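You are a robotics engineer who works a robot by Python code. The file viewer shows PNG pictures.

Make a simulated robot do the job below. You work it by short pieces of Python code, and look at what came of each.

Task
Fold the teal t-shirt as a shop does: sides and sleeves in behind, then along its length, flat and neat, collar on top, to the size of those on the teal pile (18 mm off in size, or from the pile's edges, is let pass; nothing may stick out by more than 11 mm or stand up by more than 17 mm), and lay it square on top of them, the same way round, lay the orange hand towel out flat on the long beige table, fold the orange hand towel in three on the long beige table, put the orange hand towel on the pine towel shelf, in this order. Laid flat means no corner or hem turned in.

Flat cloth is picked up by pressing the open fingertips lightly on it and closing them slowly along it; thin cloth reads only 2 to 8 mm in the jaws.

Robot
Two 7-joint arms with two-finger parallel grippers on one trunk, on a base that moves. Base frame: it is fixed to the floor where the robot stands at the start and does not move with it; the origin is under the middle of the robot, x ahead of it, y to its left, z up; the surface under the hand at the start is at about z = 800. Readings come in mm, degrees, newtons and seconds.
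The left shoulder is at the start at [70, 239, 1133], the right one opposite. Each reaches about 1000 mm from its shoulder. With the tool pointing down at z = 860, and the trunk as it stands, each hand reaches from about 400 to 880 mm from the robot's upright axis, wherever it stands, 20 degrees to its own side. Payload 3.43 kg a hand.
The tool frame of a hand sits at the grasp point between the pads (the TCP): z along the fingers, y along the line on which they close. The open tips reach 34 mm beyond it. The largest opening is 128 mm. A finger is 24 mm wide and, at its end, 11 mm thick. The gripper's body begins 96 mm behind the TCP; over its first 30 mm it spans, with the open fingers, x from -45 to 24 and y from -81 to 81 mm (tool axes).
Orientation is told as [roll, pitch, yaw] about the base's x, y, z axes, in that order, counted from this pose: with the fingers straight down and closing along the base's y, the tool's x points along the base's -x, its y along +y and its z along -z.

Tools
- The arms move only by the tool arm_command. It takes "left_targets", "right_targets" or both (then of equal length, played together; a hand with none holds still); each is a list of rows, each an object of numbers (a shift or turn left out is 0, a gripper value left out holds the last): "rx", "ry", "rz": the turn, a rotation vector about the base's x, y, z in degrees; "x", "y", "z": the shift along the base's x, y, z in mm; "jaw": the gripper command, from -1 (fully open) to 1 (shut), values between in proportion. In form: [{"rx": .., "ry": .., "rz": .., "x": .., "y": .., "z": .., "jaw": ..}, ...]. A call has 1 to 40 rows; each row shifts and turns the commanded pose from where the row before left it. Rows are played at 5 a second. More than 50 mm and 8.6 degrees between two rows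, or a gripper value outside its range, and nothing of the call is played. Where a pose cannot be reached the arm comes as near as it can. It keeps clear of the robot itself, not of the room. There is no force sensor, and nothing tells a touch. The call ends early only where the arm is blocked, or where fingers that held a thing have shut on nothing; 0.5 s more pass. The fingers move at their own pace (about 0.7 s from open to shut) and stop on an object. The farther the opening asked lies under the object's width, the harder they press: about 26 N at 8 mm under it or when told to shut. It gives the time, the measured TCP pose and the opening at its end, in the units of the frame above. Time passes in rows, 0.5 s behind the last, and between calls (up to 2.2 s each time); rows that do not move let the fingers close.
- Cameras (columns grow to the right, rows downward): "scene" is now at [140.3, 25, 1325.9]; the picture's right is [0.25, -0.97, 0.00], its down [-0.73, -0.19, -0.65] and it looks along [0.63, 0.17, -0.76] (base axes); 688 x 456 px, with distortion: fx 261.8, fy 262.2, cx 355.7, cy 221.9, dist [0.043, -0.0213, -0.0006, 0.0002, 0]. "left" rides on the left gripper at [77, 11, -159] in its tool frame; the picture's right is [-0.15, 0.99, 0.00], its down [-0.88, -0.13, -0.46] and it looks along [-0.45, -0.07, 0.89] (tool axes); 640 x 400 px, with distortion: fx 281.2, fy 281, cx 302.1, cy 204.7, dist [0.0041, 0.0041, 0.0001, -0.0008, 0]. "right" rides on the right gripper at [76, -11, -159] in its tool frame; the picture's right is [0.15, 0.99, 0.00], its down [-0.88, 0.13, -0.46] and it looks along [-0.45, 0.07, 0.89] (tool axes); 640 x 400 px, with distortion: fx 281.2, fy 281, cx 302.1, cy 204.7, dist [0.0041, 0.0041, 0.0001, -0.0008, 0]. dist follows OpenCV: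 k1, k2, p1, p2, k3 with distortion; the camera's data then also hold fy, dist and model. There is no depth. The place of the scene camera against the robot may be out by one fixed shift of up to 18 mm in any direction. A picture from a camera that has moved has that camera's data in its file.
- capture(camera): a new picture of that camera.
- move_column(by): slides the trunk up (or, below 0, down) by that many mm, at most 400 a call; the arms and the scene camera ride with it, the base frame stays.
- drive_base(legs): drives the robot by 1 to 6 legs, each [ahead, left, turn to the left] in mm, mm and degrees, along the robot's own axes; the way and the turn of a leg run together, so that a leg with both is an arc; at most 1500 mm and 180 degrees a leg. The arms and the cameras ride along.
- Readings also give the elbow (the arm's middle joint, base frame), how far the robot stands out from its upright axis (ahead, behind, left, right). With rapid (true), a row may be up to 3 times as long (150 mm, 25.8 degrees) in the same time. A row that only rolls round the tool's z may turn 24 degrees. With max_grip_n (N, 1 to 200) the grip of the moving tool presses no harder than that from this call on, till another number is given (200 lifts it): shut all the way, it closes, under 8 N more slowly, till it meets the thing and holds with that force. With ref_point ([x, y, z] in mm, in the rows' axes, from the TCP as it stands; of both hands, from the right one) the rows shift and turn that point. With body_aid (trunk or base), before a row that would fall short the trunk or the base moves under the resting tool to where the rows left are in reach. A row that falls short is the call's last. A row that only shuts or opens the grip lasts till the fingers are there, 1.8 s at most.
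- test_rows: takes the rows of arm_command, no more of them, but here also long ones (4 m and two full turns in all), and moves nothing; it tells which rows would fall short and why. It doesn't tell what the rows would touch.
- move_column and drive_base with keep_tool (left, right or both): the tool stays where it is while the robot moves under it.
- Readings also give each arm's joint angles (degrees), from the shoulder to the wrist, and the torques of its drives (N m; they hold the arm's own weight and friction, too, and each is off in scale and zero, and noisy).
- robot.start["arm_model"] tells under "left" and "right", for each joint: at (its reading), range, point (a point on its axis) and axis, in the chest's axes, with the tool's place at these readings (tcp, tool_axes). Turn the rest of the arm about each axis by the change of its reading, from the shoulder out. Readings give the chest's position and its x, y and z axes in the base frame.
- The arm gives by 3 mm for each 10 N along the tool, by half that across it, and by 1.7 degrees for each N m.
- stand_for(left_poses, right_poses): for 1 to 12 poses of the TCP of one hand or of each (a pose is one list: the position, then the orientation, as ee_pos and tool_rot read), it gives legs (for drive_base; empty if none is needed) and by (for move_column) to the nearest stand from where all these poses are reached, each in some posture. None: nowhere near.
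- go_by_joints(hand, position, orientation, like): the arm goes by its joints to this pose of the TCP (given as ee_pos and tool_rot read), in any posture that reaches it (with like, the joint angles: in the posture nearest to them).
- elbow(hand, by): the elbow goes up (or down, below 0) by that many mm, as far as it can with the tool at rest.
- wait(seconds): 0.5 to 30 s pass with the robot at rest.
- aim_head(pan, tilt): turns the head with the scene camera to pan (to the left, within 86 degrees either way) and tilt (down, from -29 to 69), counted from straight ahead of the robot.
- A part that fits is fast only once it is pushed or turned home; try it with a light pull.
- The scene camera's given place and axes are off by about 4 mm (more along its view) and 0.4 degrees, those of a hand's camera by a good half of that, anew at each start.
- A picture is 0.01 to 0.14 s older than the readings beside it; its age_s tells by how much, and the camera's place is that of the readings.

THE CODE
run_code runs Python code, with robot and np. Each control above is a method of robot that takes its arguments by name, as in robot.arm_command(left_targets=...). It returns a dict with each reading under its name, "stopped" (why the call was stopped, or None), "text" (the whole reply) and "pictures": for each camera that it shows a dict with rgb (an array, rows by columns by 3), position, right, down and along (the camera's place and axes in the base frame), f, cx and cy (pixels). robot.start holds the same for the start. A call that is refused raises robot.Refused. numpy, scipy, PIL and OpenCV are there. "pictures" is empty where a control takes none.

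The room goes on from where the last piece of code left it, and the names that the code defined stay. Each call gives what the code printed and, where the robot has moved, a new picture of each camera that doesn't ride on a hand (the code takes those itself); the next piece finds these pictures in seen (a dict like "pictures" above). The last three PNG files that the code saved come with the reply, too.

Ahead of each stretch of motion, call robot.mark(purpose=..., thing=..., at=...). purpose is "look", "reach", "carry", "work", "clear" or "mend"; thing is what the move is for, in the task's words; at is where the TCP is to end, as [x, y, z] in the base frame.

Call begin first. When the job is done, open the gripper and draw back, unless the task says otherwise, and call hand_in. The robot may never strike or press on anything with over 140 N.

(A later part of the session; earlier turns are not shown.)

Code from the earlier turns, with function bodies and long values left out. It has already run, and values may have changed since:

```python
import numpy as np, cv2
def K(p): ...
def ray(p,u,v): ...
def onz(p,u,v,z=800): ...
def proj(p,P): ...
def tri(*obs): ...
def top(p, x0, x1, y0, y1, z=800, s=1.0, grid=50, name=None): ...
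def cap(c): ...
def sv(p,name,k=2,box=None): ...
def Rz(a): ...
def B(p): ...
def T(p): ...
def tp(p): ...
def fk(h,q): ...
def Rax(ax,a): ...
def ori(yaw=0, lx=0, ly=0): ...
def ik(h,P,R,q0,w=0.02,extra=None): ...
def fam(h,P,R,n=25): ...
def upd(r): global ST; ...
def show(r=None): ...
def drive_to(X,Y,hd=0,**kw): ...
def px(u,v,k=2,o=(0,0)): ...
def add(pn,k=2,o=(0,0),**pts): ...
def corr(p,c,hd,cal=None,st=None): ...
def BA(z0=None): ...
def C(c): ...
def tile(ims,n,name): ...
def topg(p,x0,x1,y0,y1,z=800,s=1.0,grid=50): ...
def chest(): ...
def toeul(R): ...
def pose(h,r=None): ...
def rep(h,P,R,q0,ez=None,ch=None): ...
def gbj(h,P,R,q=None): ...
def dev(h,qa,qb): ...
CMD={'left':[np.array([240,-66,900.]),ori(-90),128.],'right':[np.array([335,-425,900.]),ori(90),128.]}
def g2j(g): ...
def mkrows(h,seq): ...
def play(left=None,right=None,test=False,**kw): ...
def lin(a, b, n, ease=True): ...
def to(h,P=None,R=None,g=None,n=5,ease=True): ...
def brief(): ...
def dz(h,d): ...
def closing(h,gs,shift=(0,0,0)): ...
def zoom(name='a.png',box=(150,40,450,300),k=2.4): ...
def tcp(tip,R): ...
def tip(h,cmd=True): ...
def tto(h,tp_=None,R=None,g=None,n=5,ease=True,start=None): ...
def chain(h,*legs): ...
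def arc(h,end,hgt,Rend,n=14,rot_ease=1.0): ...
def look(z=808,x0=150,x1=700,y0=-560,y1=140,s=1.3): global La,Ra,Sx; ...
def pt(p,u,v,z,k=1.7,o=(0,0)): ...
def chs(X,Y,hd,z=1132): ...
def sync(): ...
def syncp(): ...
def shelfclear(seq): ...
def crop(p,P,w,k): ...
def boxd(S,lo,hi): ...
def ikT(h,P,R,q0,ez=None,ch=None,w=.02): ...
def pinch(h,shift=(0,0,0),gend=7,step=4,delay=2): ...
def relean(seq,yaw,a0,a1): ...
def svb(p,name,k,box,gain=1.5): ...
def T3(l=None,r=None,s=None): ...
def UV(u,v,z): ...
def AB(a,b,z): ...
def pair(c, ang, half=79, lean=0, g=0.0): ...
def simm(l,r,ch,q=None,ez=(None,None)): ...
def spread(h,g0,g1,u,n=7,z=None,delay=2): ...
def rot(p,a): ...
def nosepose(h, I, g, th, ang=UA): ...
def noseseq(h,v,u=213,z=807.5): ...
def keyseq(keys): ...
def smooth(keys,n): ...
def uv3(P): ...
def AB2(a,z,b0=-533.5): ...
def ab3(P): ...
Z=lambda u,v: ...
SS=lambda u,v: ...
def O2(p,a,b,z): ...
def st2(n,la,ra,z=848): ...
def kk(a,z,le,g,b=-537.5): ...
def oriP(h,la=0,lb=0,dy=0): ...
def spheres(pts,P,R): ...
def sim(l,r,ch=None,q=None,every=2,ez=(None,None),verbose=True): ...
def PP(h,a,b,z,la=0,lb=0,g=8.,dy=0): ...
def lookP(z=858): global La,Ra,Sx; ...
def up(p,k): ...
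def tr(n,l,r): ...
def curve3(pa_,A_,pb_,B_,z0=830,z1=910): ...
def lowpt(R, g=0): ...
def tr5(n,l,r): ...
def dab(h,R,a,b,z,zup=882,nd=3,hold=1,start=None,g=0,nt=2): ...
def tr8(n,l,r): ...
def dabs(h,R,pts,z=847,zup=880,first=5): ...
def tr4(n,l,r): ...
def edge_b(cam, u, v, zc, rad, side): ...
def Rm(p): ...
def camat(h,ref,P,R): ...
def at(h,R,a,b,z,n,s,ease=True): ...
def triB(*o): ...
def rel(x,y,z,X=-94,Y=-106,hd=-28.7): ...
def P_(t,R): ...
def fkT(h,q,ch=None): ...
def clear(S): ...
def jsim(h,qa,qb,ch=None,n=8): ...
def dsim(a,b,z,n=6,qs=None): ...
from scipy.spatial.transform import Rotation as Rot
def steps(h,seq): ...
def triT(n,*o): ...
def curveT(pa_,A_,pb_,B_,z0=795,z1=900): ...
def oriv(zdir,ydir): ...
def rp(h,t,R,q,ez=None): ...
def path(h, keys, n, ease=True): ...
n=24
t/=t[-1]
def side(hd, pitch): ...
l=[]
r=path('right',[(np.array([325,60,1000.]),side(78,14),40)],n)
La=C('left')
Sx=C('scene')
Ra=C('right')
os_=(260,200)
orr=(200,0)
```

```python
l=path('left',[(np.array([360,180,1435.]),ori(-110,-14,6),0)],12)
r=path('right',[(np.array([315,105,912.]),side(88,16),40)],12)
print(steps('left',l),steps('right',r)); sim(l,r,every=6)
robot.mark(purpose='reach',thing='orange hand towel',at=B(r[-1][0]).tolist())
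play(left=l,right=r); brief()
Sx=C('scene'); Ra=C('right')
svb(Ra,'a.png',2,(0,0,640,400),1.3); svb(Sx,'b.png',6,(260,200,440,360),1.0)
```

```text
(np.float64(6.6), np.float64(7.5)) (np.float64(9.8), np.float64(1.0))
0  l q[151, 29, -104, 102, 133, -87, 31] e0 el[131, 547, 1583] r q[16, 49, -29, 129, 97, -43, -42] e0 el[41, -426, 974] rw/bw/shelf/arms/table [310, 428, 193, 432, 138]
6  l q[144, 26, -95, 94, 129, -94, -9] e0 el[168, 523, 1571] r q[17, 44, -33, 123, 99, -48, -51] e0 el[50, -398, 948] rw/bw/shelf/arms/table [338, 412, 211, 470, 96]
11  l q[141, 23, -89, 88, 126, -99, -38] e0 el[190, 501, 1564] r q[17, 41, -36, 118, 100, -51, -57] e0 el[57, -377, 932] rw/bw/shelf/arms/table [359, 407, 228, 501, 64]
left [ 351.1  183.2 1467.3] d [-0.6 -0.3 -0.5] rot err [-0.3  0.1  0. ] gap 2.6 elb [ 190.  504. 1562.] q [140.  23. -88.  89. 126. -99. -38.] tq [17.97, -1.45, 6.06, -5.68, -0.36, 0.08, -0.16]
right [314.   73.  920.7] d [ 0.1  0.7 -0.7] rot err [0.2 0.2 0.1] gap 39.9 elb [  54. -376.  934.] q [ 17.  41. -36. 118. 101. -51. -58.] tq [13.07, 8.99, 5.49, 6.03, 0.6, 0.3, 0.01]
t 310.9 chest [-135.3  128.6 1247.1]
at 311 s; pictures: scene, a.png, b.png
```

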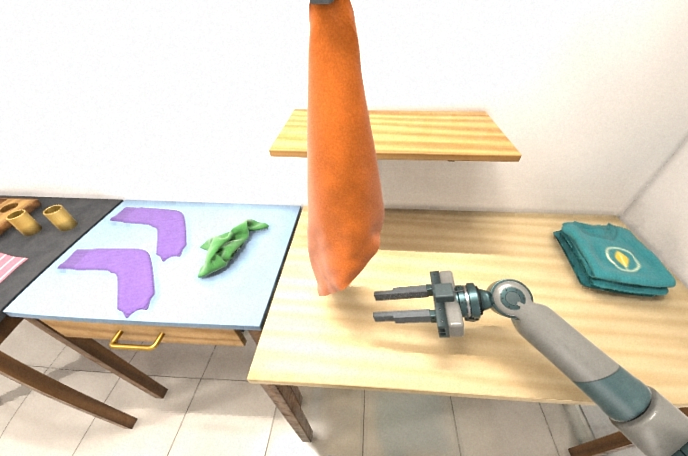

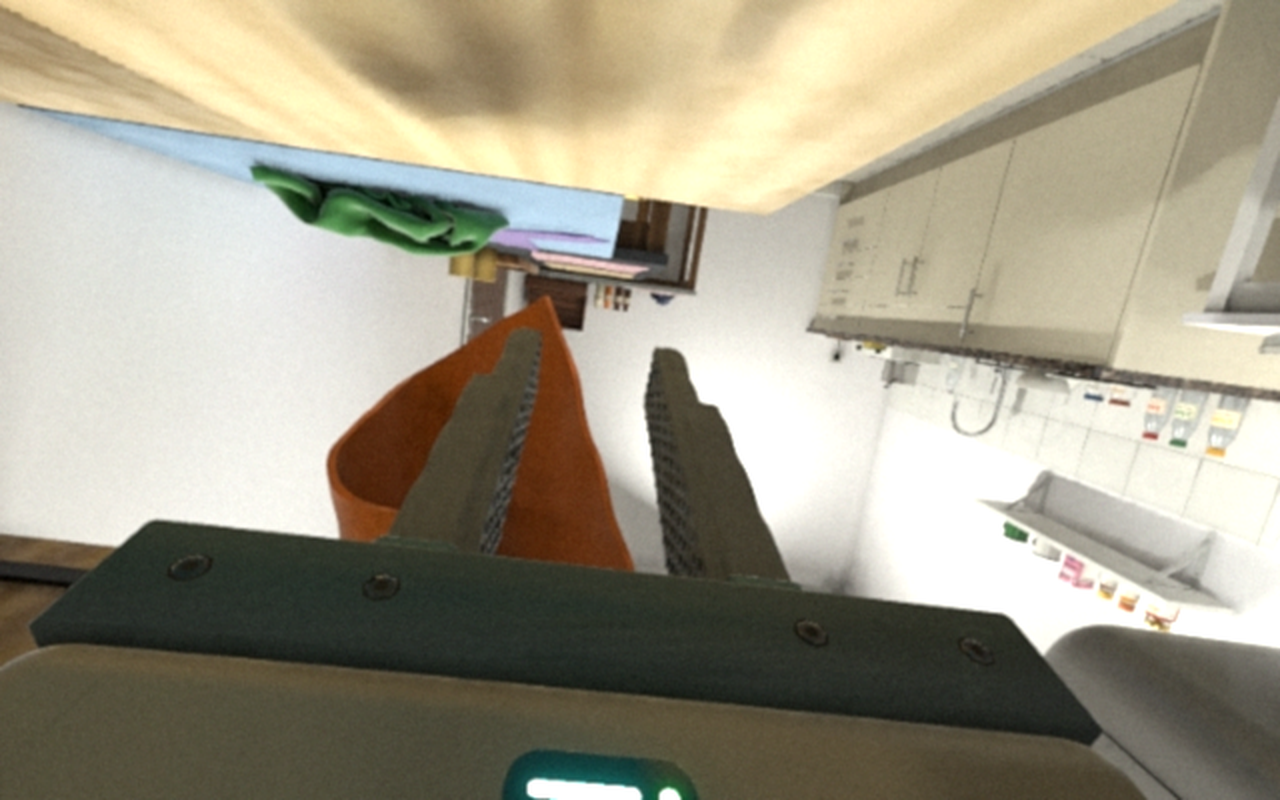

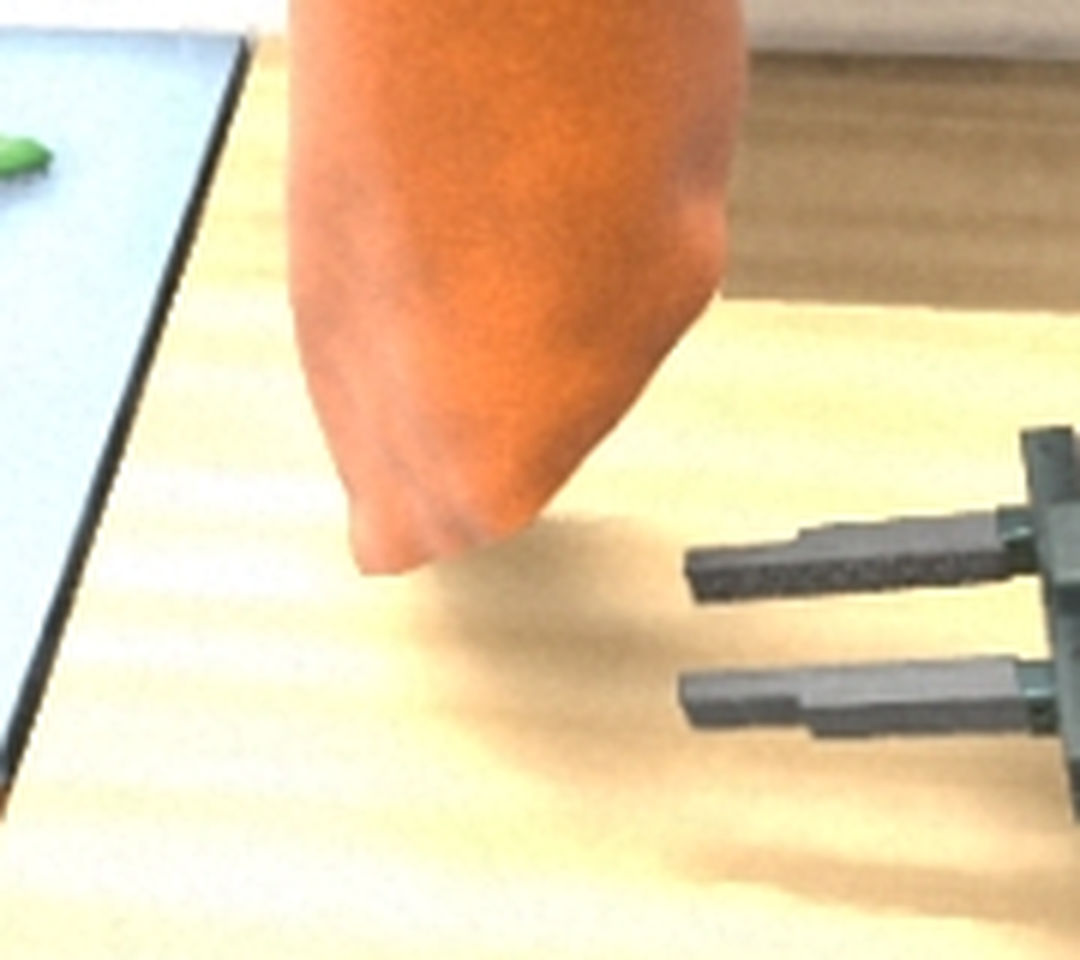

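```python
Sx=C('scene'); Ra=C('right')
def omask(p):
    a=p['rgb'].astype(float); return (a[...,0]>1.45*a[...,1])&(a[...,0]>2.2*a[...,2])&(a[...,0]>70)
m=omask(Ra); m[:120]=False; m[:,:200]=False; m[:,330:]=False; v,u=np.nonzero(m); print('top',v.min(),u[v==v.min()])
svb(Ra,'a.png',6,(150,120,360,300),1.4); svb(Sx,'b.png',9,(290,220,420,330),1.0)
```

```text
top 145 [304]
at 313 s; pictures: a.png, b.png
```

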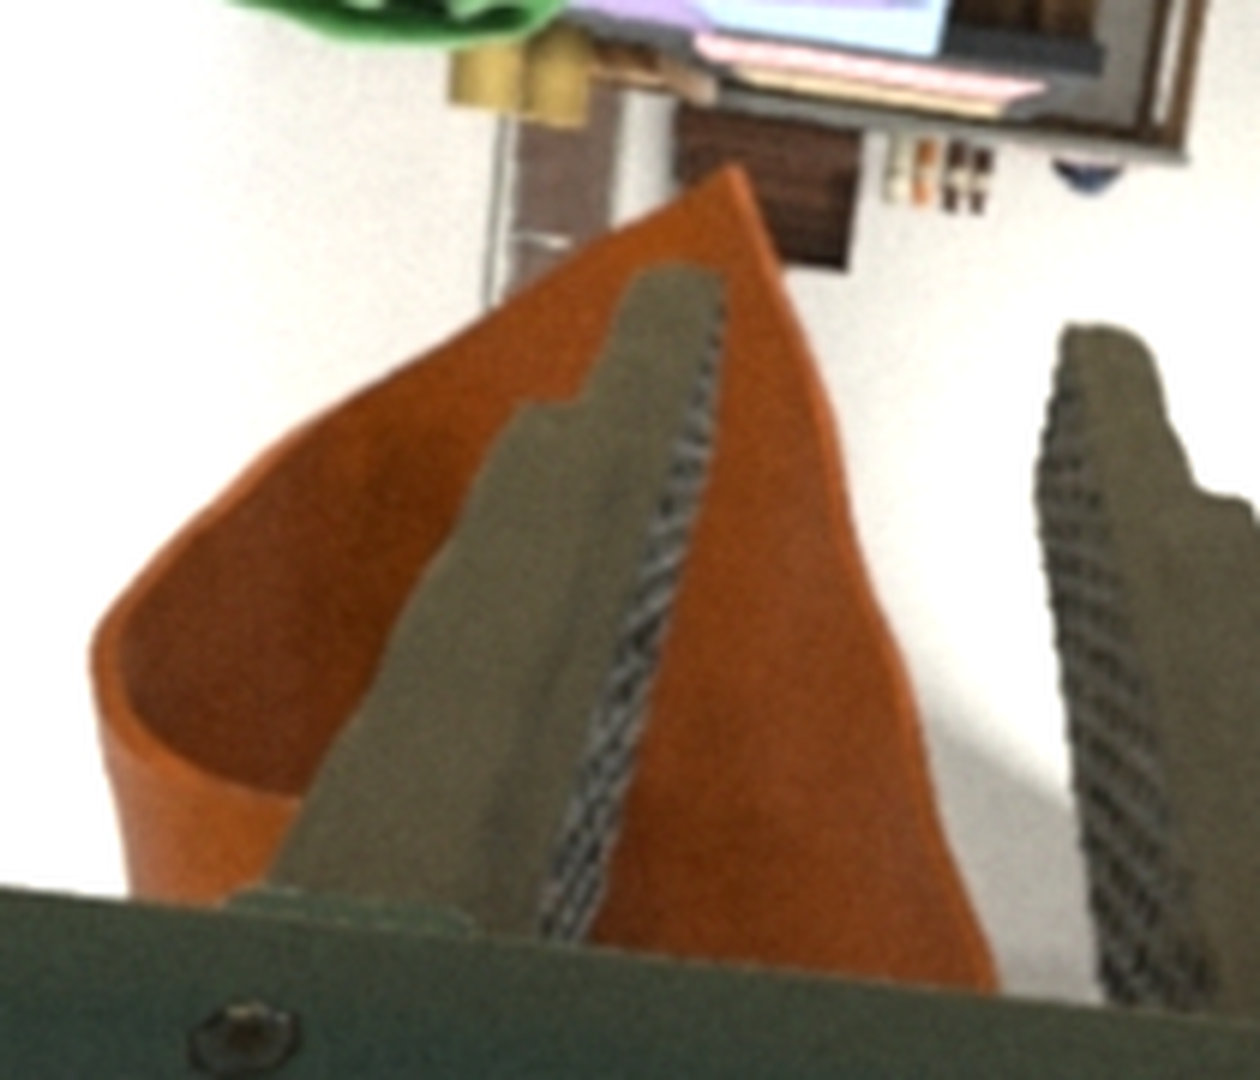

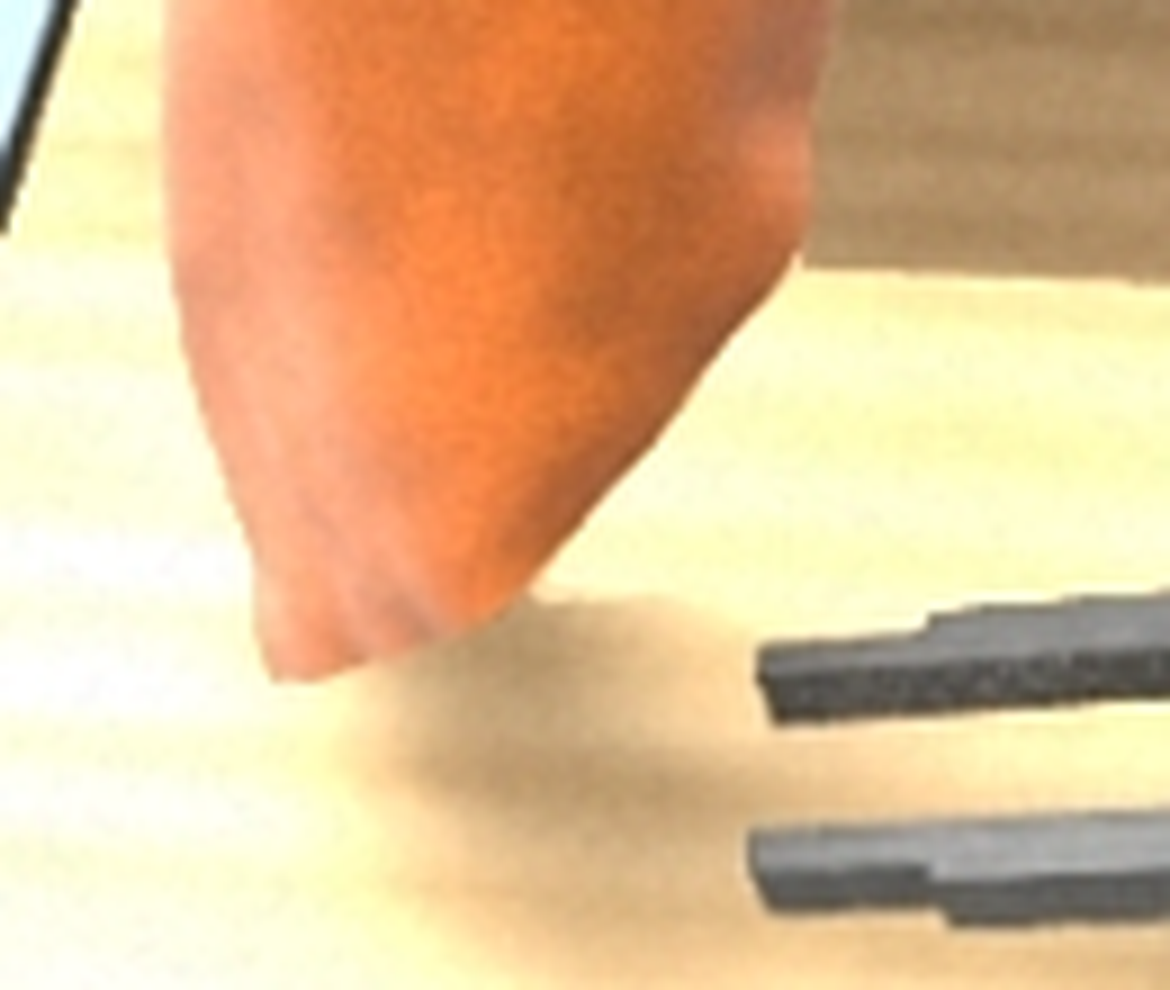

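```python
os_=(290,220); orr=(150,120)
Dc=triT('D',(Ra,*px(733,163,6,orr)),(Sx,*px(272,680,9,os_)))
print('DA'); curveT(Ra,[px(*p_,6,orr) for p_ in [(765,230),(795,305),(828,400),(850,520),(895,650)]],Sx,[px(*p_,9,os_) for p_ in [(272,680),(320,680),(380,660),(450,636),(520,595),(580,525),(655,440),(720,350)]],850,1100)
print('DC'); curveT(Ra,[px(*p_,6,orr) for p_ in [(670,203),(580,255),(480,320),(330,410)]],Sx,[px(*p_,9,os_) for p_ in [(272,680),(258,630),(253,560),(225,480),(195,390),(172,280)]],850,1100)
```

```text
D [352.2 235.8 887.5] [[0.7, -0.3], [0.1, -0.4]]
DA
(277.1, 157.9) [([344.0, 219.0, 900.0], 0.4)]
(282.1, 170.4) [([337.0, 221.0, 913.0], 0.3)]
(287.6, 186.2) [([328.0, 210.0, 929.0], 0.3)]
(291.2, 206.2) [([321.0, 196.0, 948.0], 0.3)]
(298.8, 227.9) [([309.0, 190.0, 970.0], 0.0)]
DC
(261.2, 153.4) []
(246.2, 162.1) [([384.0, 249.0, 911.0], 0.6)]
(229.6, 172.9) [([406.0, 260.0, 928.0], 0.1)]
(204.6, 187.9) []
at 313 s; pictures: none, as the robot has not moved
```

```python
RD=side(57,12); tD=np.array([359,244,902.])
r=path('right',[(tD-RD[:,2]*65+[0,0,-6],side(62,13),40),(tD,RD,40)],10)
print(steps('right',r)); sim(None,r,every=3)
robot.mark(purpose='reach',thing='orange hand towel',at=B(r[-1][0]).tolist())
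play(right=r); brief()
Sx=C('scene'); Ra=C('right')
svb(Ra,'a.png',5,(150,100,420,300),1.4); svb(Sx,'b.png',8,(280,220,430,350),1.0)
```

```text
(np.float64(25.1), np.float64(5.4))
0  r q[17, 41, -36, 119, 98, -49, -56] e0 el[54, -377, 930] rw/bw/shelf/arms/table [359, 407, 232, 500, 63]
3  r q[7, 32, -31, 127, 71, -44, -36] e0 el[2, -322, 878] rw/bw/shelf/arms/table [414, 407, 259, 485, 57]
6  r q[-1, 16, -29, 129, 45, -48, -27] e0 el[-49, -211, 829] rw/bw/shelf/arms/table [521, 407, 279, 440, 49]
9  r q[0, 7, -31, 124, 38, -47, -27] e0 el[-41, -149, 820] rw/bw/shelf/arms/table [578, 407, 268, 429, 39]
left [ 351.3  184.5 1467.4] d [-0.5  0.9 -0.4] rot err [-0.3  0.1  0. ] gap 2.6 elb [ 191.  504. 1562.] q [140.  23. -88.  88. 126. -99. -38.] tq [18.08, -0.92, 5.48, -5.49, -0.26, 0.17, -0.13]
right [340.5 217.7 908.7] d [-0.4  1.6 -0.4] rot err [-0.1  0.4  0.1] gap 39.9 elb [ -19. -183.  827.] q [  3.  12. -36. 124.  34. -43. -18.] tq [8.12, -1.65, 1.31, 8.3, 0.12, 0.78, 0.01]
t 315.9 chest [-135.9  129.7 1247.1]
at 316 s; pictures: scene, a.png, b.png
```

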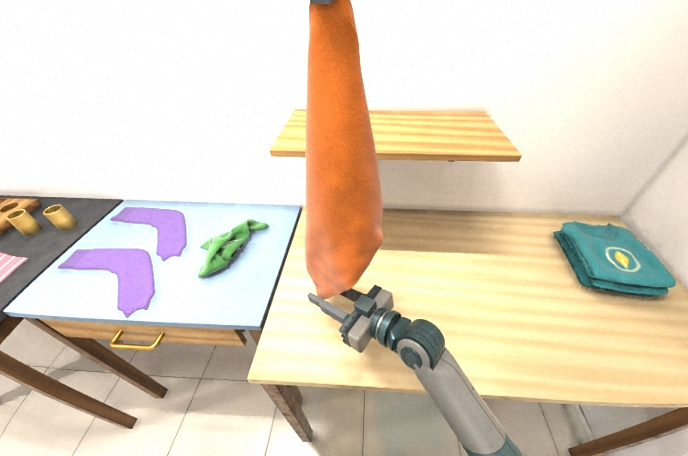

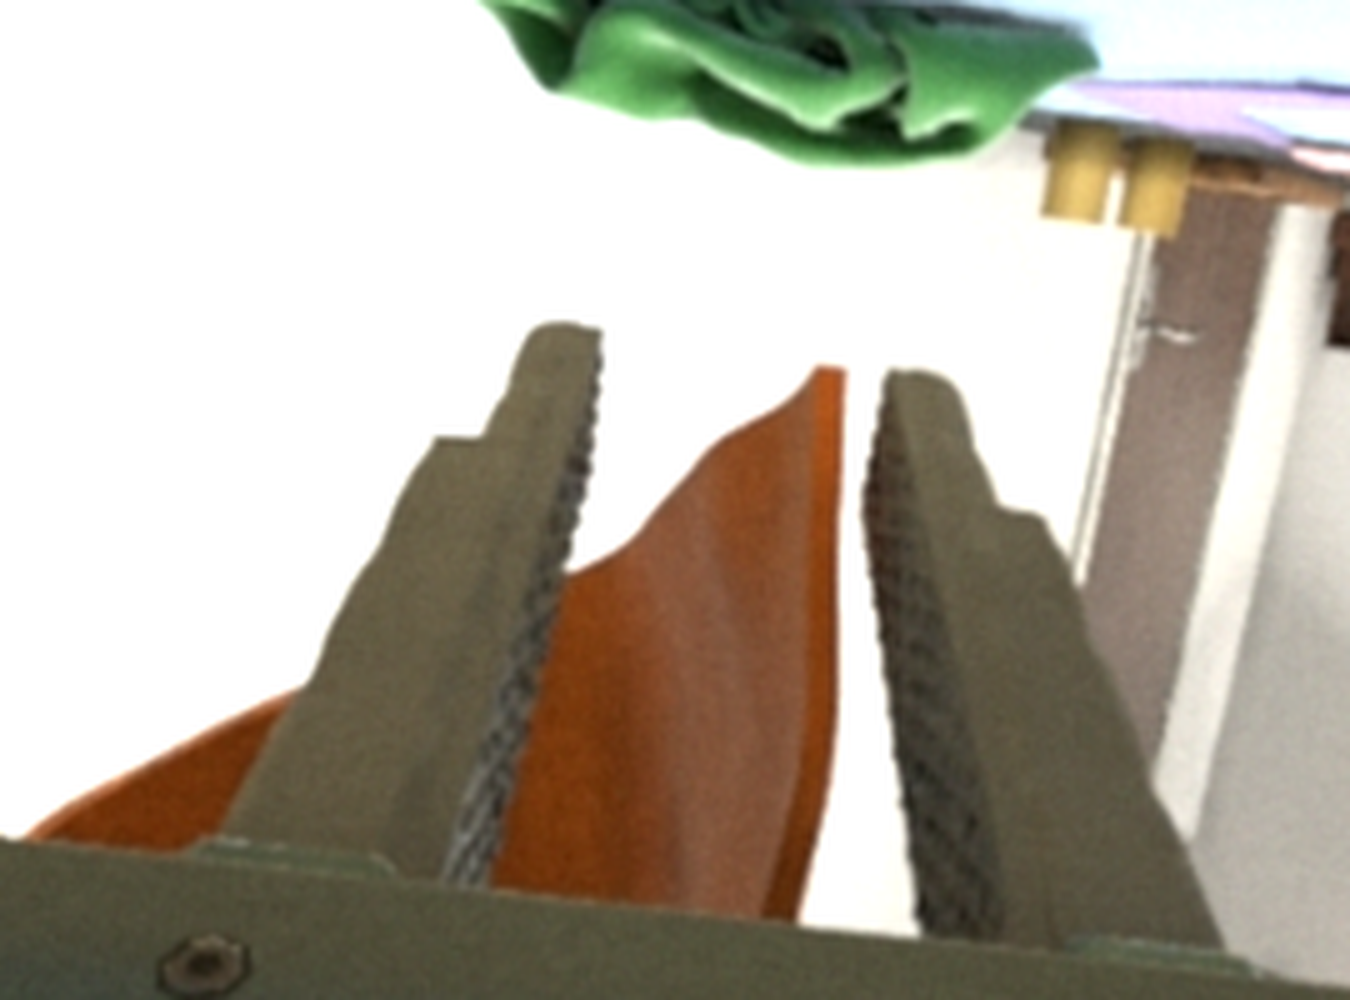

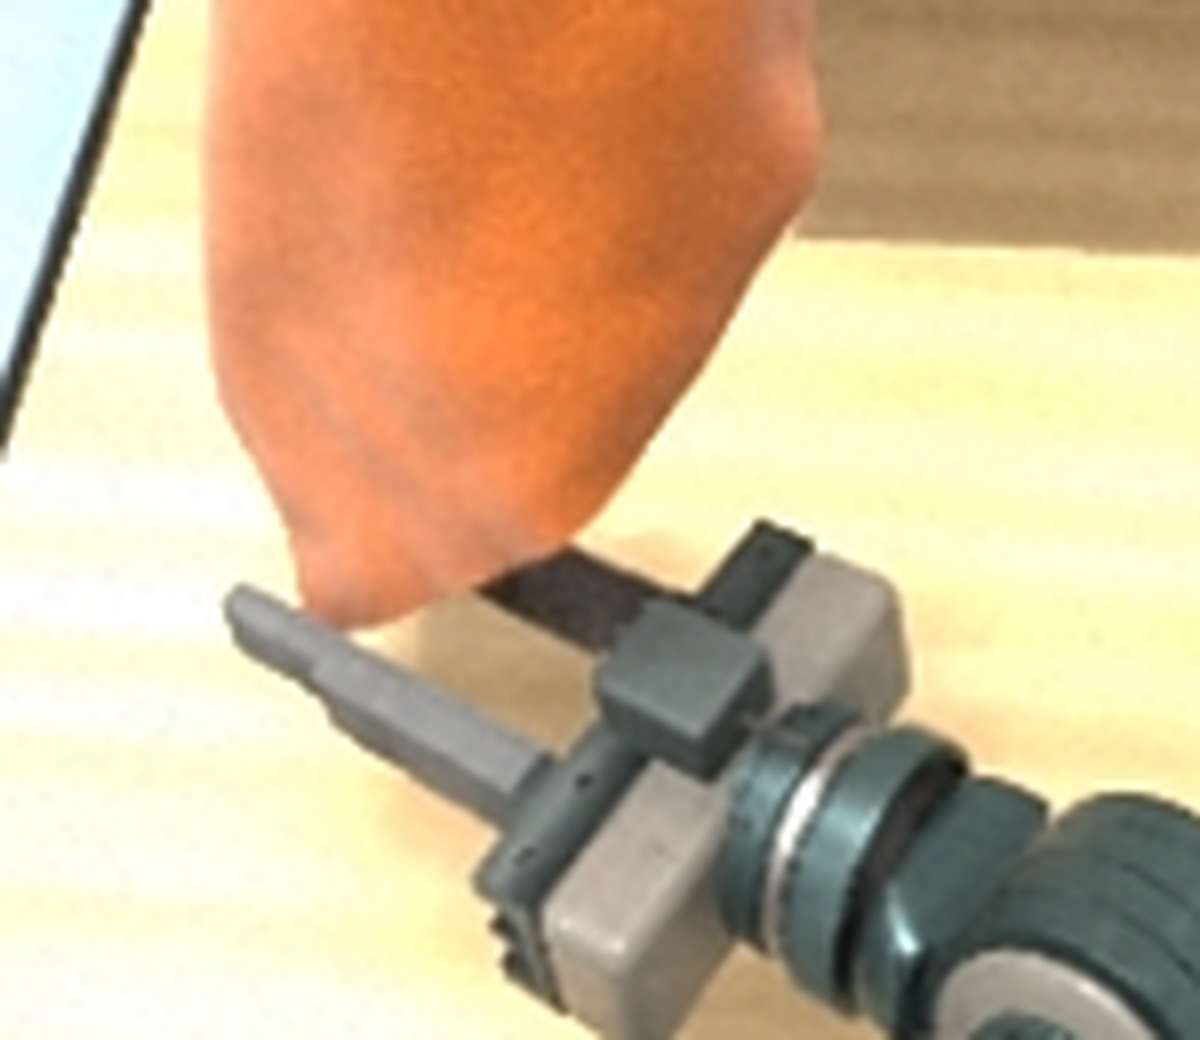

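```python
t0=tip('right'); yv=RD[:,1]
r=[(tcp(t0+yv*s+[0,0,dz_],RD),RD,g) for s,dz_,g in [(2,1,28),(5,2,16),(8,2,5),(9,2,0),(9,2,0)]]
robot.mark(purpose='reach',thing='orange hand towel',at=B(r[-1][0]).tolist())
play(right=r); brief()
Ra=C('right'); svb(Ra,'a.png',5,(150,100,420,300),1.4)
B0=tip('left'); D0=tip('right')-RD[:,2]*12; M0=(B0+D0)/2; v0=B0-D0; print(np.linalg.norm(v0))
from scipy.spatial.transform import Slerp
def slerp(Ra_,Rb_,s): return Slerp([0,1],Rot.from_matrix(np.array([Ra_,Rb_])))(np.clip(s,0,1)).as_matrix()
def ramp(n,k=3.0):
    v=np.minimum(1,np.minimum(np.arange(n)+1,n-np.arange(n))/k); return np.cumsum(v)/v.sum()
M1=np.array([335,70,1135.]); ph0=np.arctan2(v0[1],v0[2]); l=[];r=[]
RL1=ori(-65,-5,55); RR1=ori(85,-8,-20)
for s in ramp(20):
    ph=ph0+(np.pi/2-ph0)*s; L=np.linalg.norm(v0)*(1-s)+528*s-6*np.sin(np.pi*s)
    v=np.array([v0[0]*(1-s),L*np.sin(ph),L*np.cos(ph)]); M=M0+(M1-M0)*s
    Rl_=slerp(CMD['left'][1],RL1,s); Rr_=slerp(RD,RR1,s)
    l.append((tcp(M+v/2,Rl_),Rl_,0)); r.append((tcp(M-v/2+Rr_[:,2]*12,Rr_),Rr_,0))
print(steps('left',l),steps('right',r)); sim(l,r,every=3); play(left=l,right=r,test=True)
```

```text
left [ 351.5  184.4 1467.3] d [-0.3  0.9 -0.5] rot err [-0.3  0.1  0. ] gap 2.6 elb [ 191.  504. 1562.] q [140.  23. -88.  88. 126. -99. -38.] tq [18.34, -1.04, 5.01, -5.48, -0.32, 0.13, -0.08]
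right [333.1 222.3 910.8] d [-0.3  1.3 -0.3] rot err [-0.1  0.1  0. ] gap 3.3 elb [ -26. -178.  825.] q [  2.  12. -37. 125.  32. -43. -18.] tq [7.68, -1.1, 1.31, 8.45, 0.28, 0.97, -0.03]
t 317.5 chest [-135.8  129.7 1247.1]
532.0043529634381
(np.float64(27.8), np.float64(3.9)) (np.float64(32.4), np.float64(3.4))
0  l q[140, 24, -89, 89, 126, -99, -38] e0 el[193, 509, 1559] r q[3, 13, -36, 125, 34, -44, -18] e0 el[-21, -191, 827] rw/bw/shelf/arms/table [537, 406, 270, 428, 44]
3  l q[138, 32, -88, 92, 130, -97, -34] e0 el[186, 568, 1531] r q[7, 26, -32, 131, 44, -51, -16] e0 el[3, -284, 860] rw/bw/shelf/arms/table [452, 398, 252, 475, 71]
6  l q[135, 43, -89, 98, 133, -92, -31] e0 el[171, 634, 1485] r q[11, 40, -27, 135, 57, -58, -17] e0 el[26, -377, 923] rw/bw/shelf/arms/table [359, 391, 223, 496, 110]
9  l q[130, 53, -90, 105, 135, -86, -28] e0 el[148, 691, 1429] r q[18, 53, -22, 136, 73, -65, -20] e0 el[41, -445, 999] rw/bw/shelf/arms/table [291, 388, 189, 506, 166]
12  l q[124, 63, -92, 112, 135, -77, -27] e0 el[117, 736, 1370] r q[27, 61, -19, 134, 87, -75, -24] e0 el[55, -483, 1069] rw/bw/shelf/arms/table [253, 388, 163, 518, 225]
15  l q[116, 72, -96, 118, 135, -65, -29] e0 el[82, 764, 1317] r q[41, 64, -20, 129, 97, -90, -27] e0 el[83, -493, 1119] rw/bw/shelf/arms/table [243, 392, 157, 533, 261]
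18  l q[107, 76, -100, 123, 136, -53, -32] e0 el[61, 776, 1281] r q[57, 62, -24, 125, 103, -106, -26] e0 el[126, -483, 1154] rw/bw/shelf/arms/table [253, 399, 172, 535, 285]
19  l q[106, 77, -101, 123, 136, -51, -33] e0 el[60, 777, 1277] r q[59, 61, -24, 124, 103, -108, -26] e0 el[132, -481, 1159] rw/bw/shelf/arms/table [255, 400, 172, 535, 288]
every row is in reach
at 318 s; pictures: scene, a.png
```

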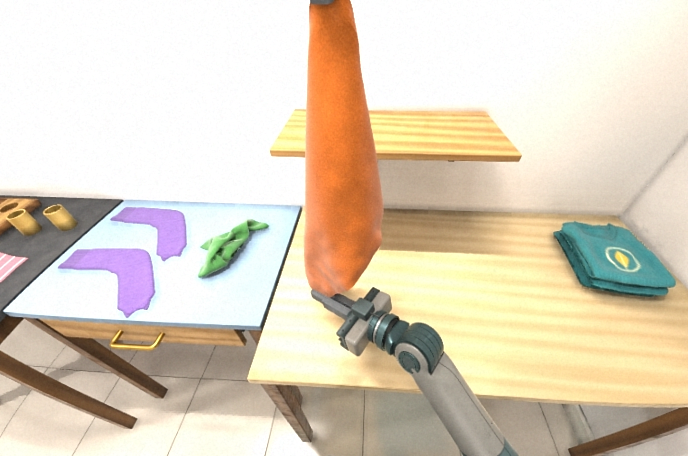

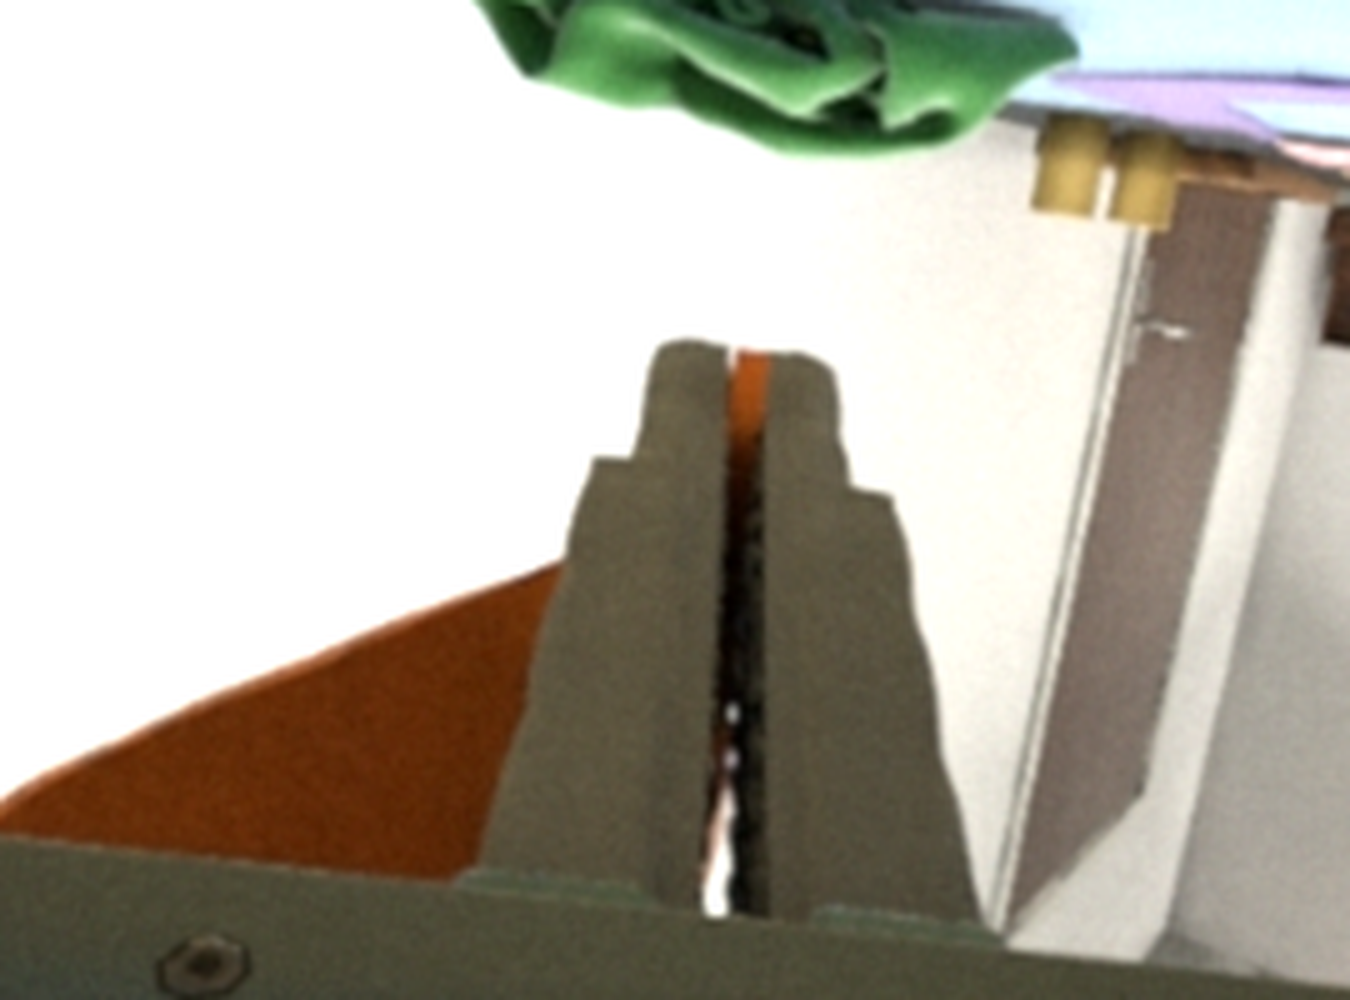

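```python
l=[];r=[]
for s in ramp(20):
    ph=ph0+(np.pi/2-ph0)*s; L=np.linalg.norm(v0)*(1-s)+520*s-6*np.sin(np.pi*s)
    v=np.array([v0[0]*(1-s),L*np.sin(ph),L*np.cos(ph)]); M=M0+(M1-M0)*s
    Rl_=slerp(CMD['left'][1],RL1,s); Rr_=slerp(RD,RR1,s)
    l.append((tcp(M+v/2,Rl_),Rl_,0)); r.append((tcp(M-v/2+Rr_[:,2]*12,Rr_),Rr_,0))
robot.mark(purpose='work',thing='orange hand towel',at=B(r[-1][0]).tolist())
play(left=l,right=r); brief()
Sx=C('scene'); Ra=C('right'); La=C('left')
svb(Sx,'a.png',2,(0,0,688,456),1.0); svb(Ra,'b.png',2,(0,0,640,400),1.2); svb(La,'c.png',2,(0,0,640,400),1.2)
```

```text
left [ 331.1  358.3 1153.9] d [-1.4  0.5 -0.5] rot err [-0.   0.   0.2] gap 2.6 elb [  59.  778. 1275.] q [ 105.   77. -100.  124.  135.  -50.  -31.] tq [12.9, -3.71, 7.56, -0.82, 0.38, 0.53, 0.01]
right [ 332.  -196.8 1155.3] d [ 0.   0.7 -0.2] rot err [ 0.1  0.1 -0.1] gap 3.3 elb [ 120. -490. 1181.] q [  63.   65.  -31.  124.  105. -103.  -26.] tq [14.6, 9.0, 6.72, -1.15, -0.02, 0.15, -0.13]
t 322.7 chest [-135.6  129.4 1247.2]
at 323 s; pictures: scene, a.png, b.png, c.png
```

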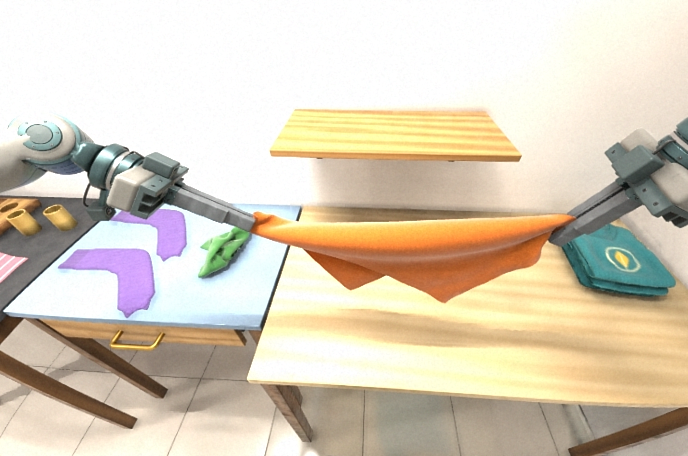

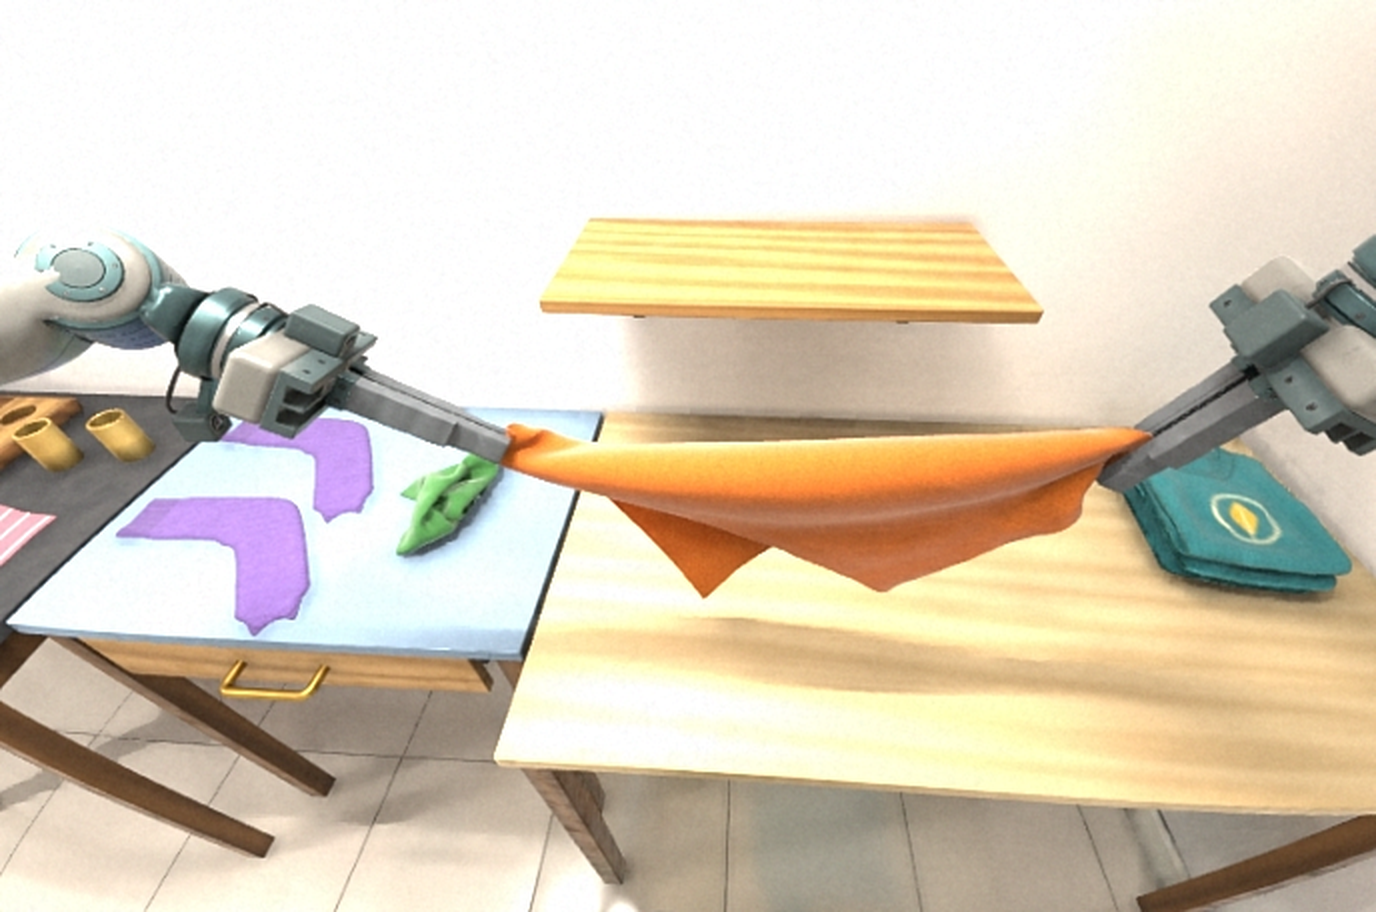

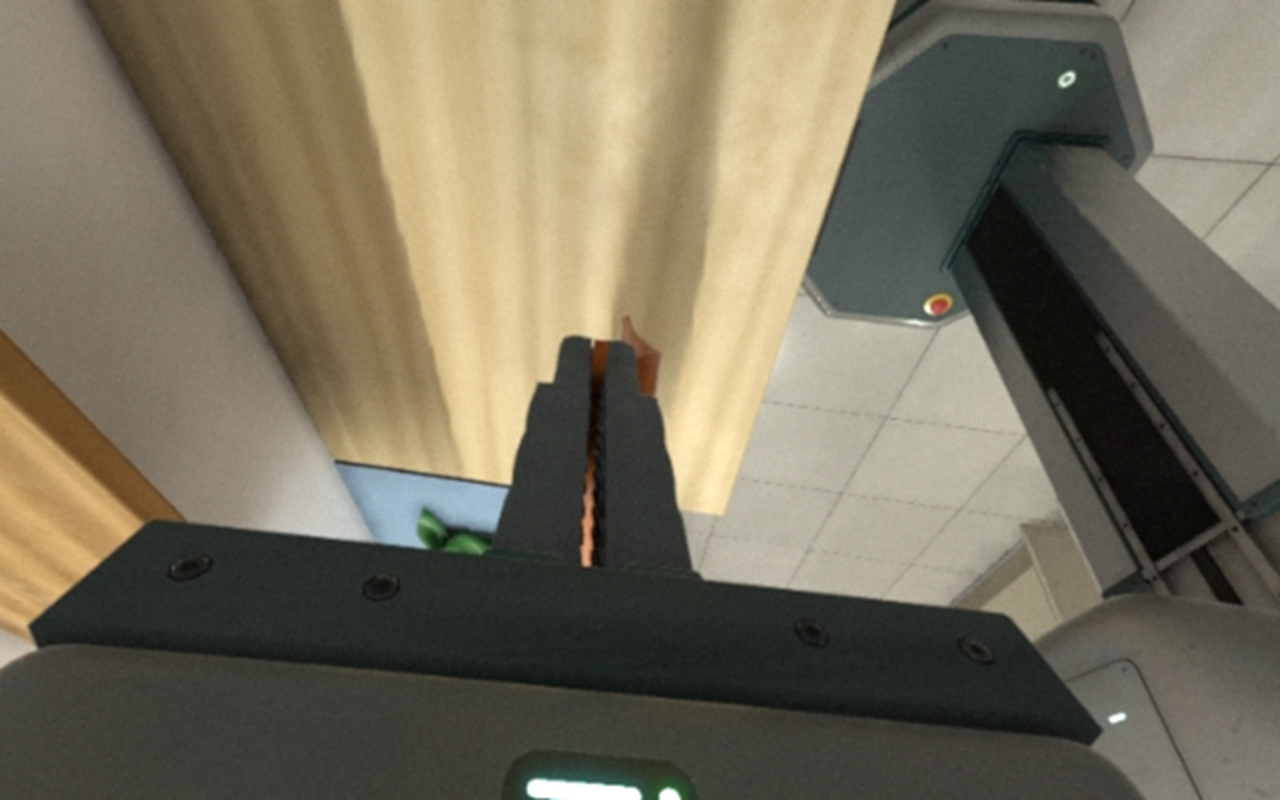

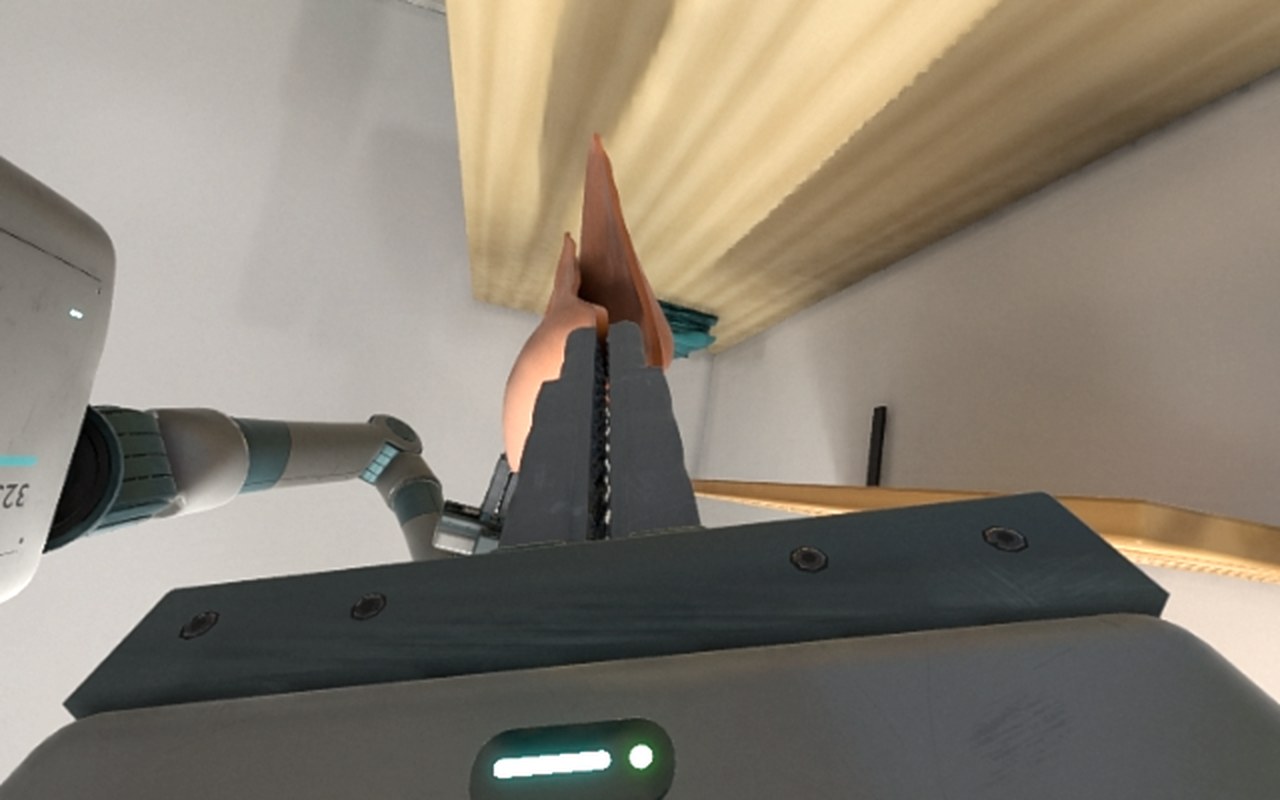

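```python
import inspect
brief()
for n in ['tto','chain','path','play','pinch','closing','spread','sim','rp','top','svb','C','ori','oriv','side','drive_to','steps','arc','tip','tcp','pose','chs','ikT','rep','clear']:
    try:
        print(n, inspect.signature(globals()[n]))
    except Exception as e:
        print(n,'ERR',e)
ps=C('scene'); pl=C('left'); pr=C('right')
svb(ps,'s.png',2)
svb(pl,'l.png',2)
svb(pr,'r.png',2)
```

```text
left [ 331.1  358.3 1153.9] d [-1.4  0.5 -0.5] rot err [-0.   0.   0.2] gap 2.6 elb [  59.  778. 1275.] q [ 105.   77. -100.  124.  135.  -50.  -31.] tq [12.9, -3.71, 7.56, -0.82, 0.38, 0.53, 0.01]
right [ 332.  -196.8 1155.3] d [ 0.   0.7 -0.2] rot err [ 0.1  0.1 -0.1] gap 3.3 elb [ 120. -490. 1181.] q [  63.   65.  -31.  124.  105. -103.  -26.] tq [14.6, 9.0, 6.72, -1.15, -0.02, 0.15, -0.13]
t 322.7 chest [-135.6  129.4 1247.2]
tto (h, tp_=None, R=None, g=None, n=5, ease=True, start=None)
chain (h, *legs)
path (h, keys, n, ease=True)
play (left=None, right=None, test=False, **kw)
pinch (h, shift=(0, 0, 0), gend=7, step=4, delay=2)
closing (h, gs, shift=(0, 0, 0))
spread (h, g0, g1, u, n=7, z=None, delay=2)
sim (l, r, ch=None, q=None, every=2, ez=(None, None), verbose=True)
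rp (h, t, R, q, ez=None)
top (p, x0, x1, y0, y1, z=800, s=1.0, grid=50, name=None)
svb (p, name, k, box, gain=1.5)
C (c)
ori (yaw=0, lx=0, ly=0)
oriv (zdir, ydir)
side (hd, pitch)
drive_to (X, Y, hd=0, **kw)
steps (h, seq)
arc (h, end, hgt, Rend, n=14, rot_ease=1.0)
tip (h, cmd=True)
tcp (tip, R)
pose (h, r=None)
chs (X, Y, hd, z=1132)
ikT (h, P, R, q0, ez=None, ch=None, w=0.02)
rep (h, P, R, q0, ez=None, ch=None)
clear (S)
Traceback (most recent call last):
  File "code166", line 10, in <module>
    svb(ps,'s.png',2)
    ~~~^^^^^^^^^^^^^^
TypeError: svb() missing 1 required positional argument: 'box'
at 325 s; pictures: none, as the robot has not moved
```

```python
svb(ps,'s.png',2,(0,0,688,456))
svb(pl,'l.png',2,(0,0,640,400))
svb(pr,'r.png',2,(0,0,640,400))
```

```text
at 325 s; pictures: s.png, l.png, r.png
```

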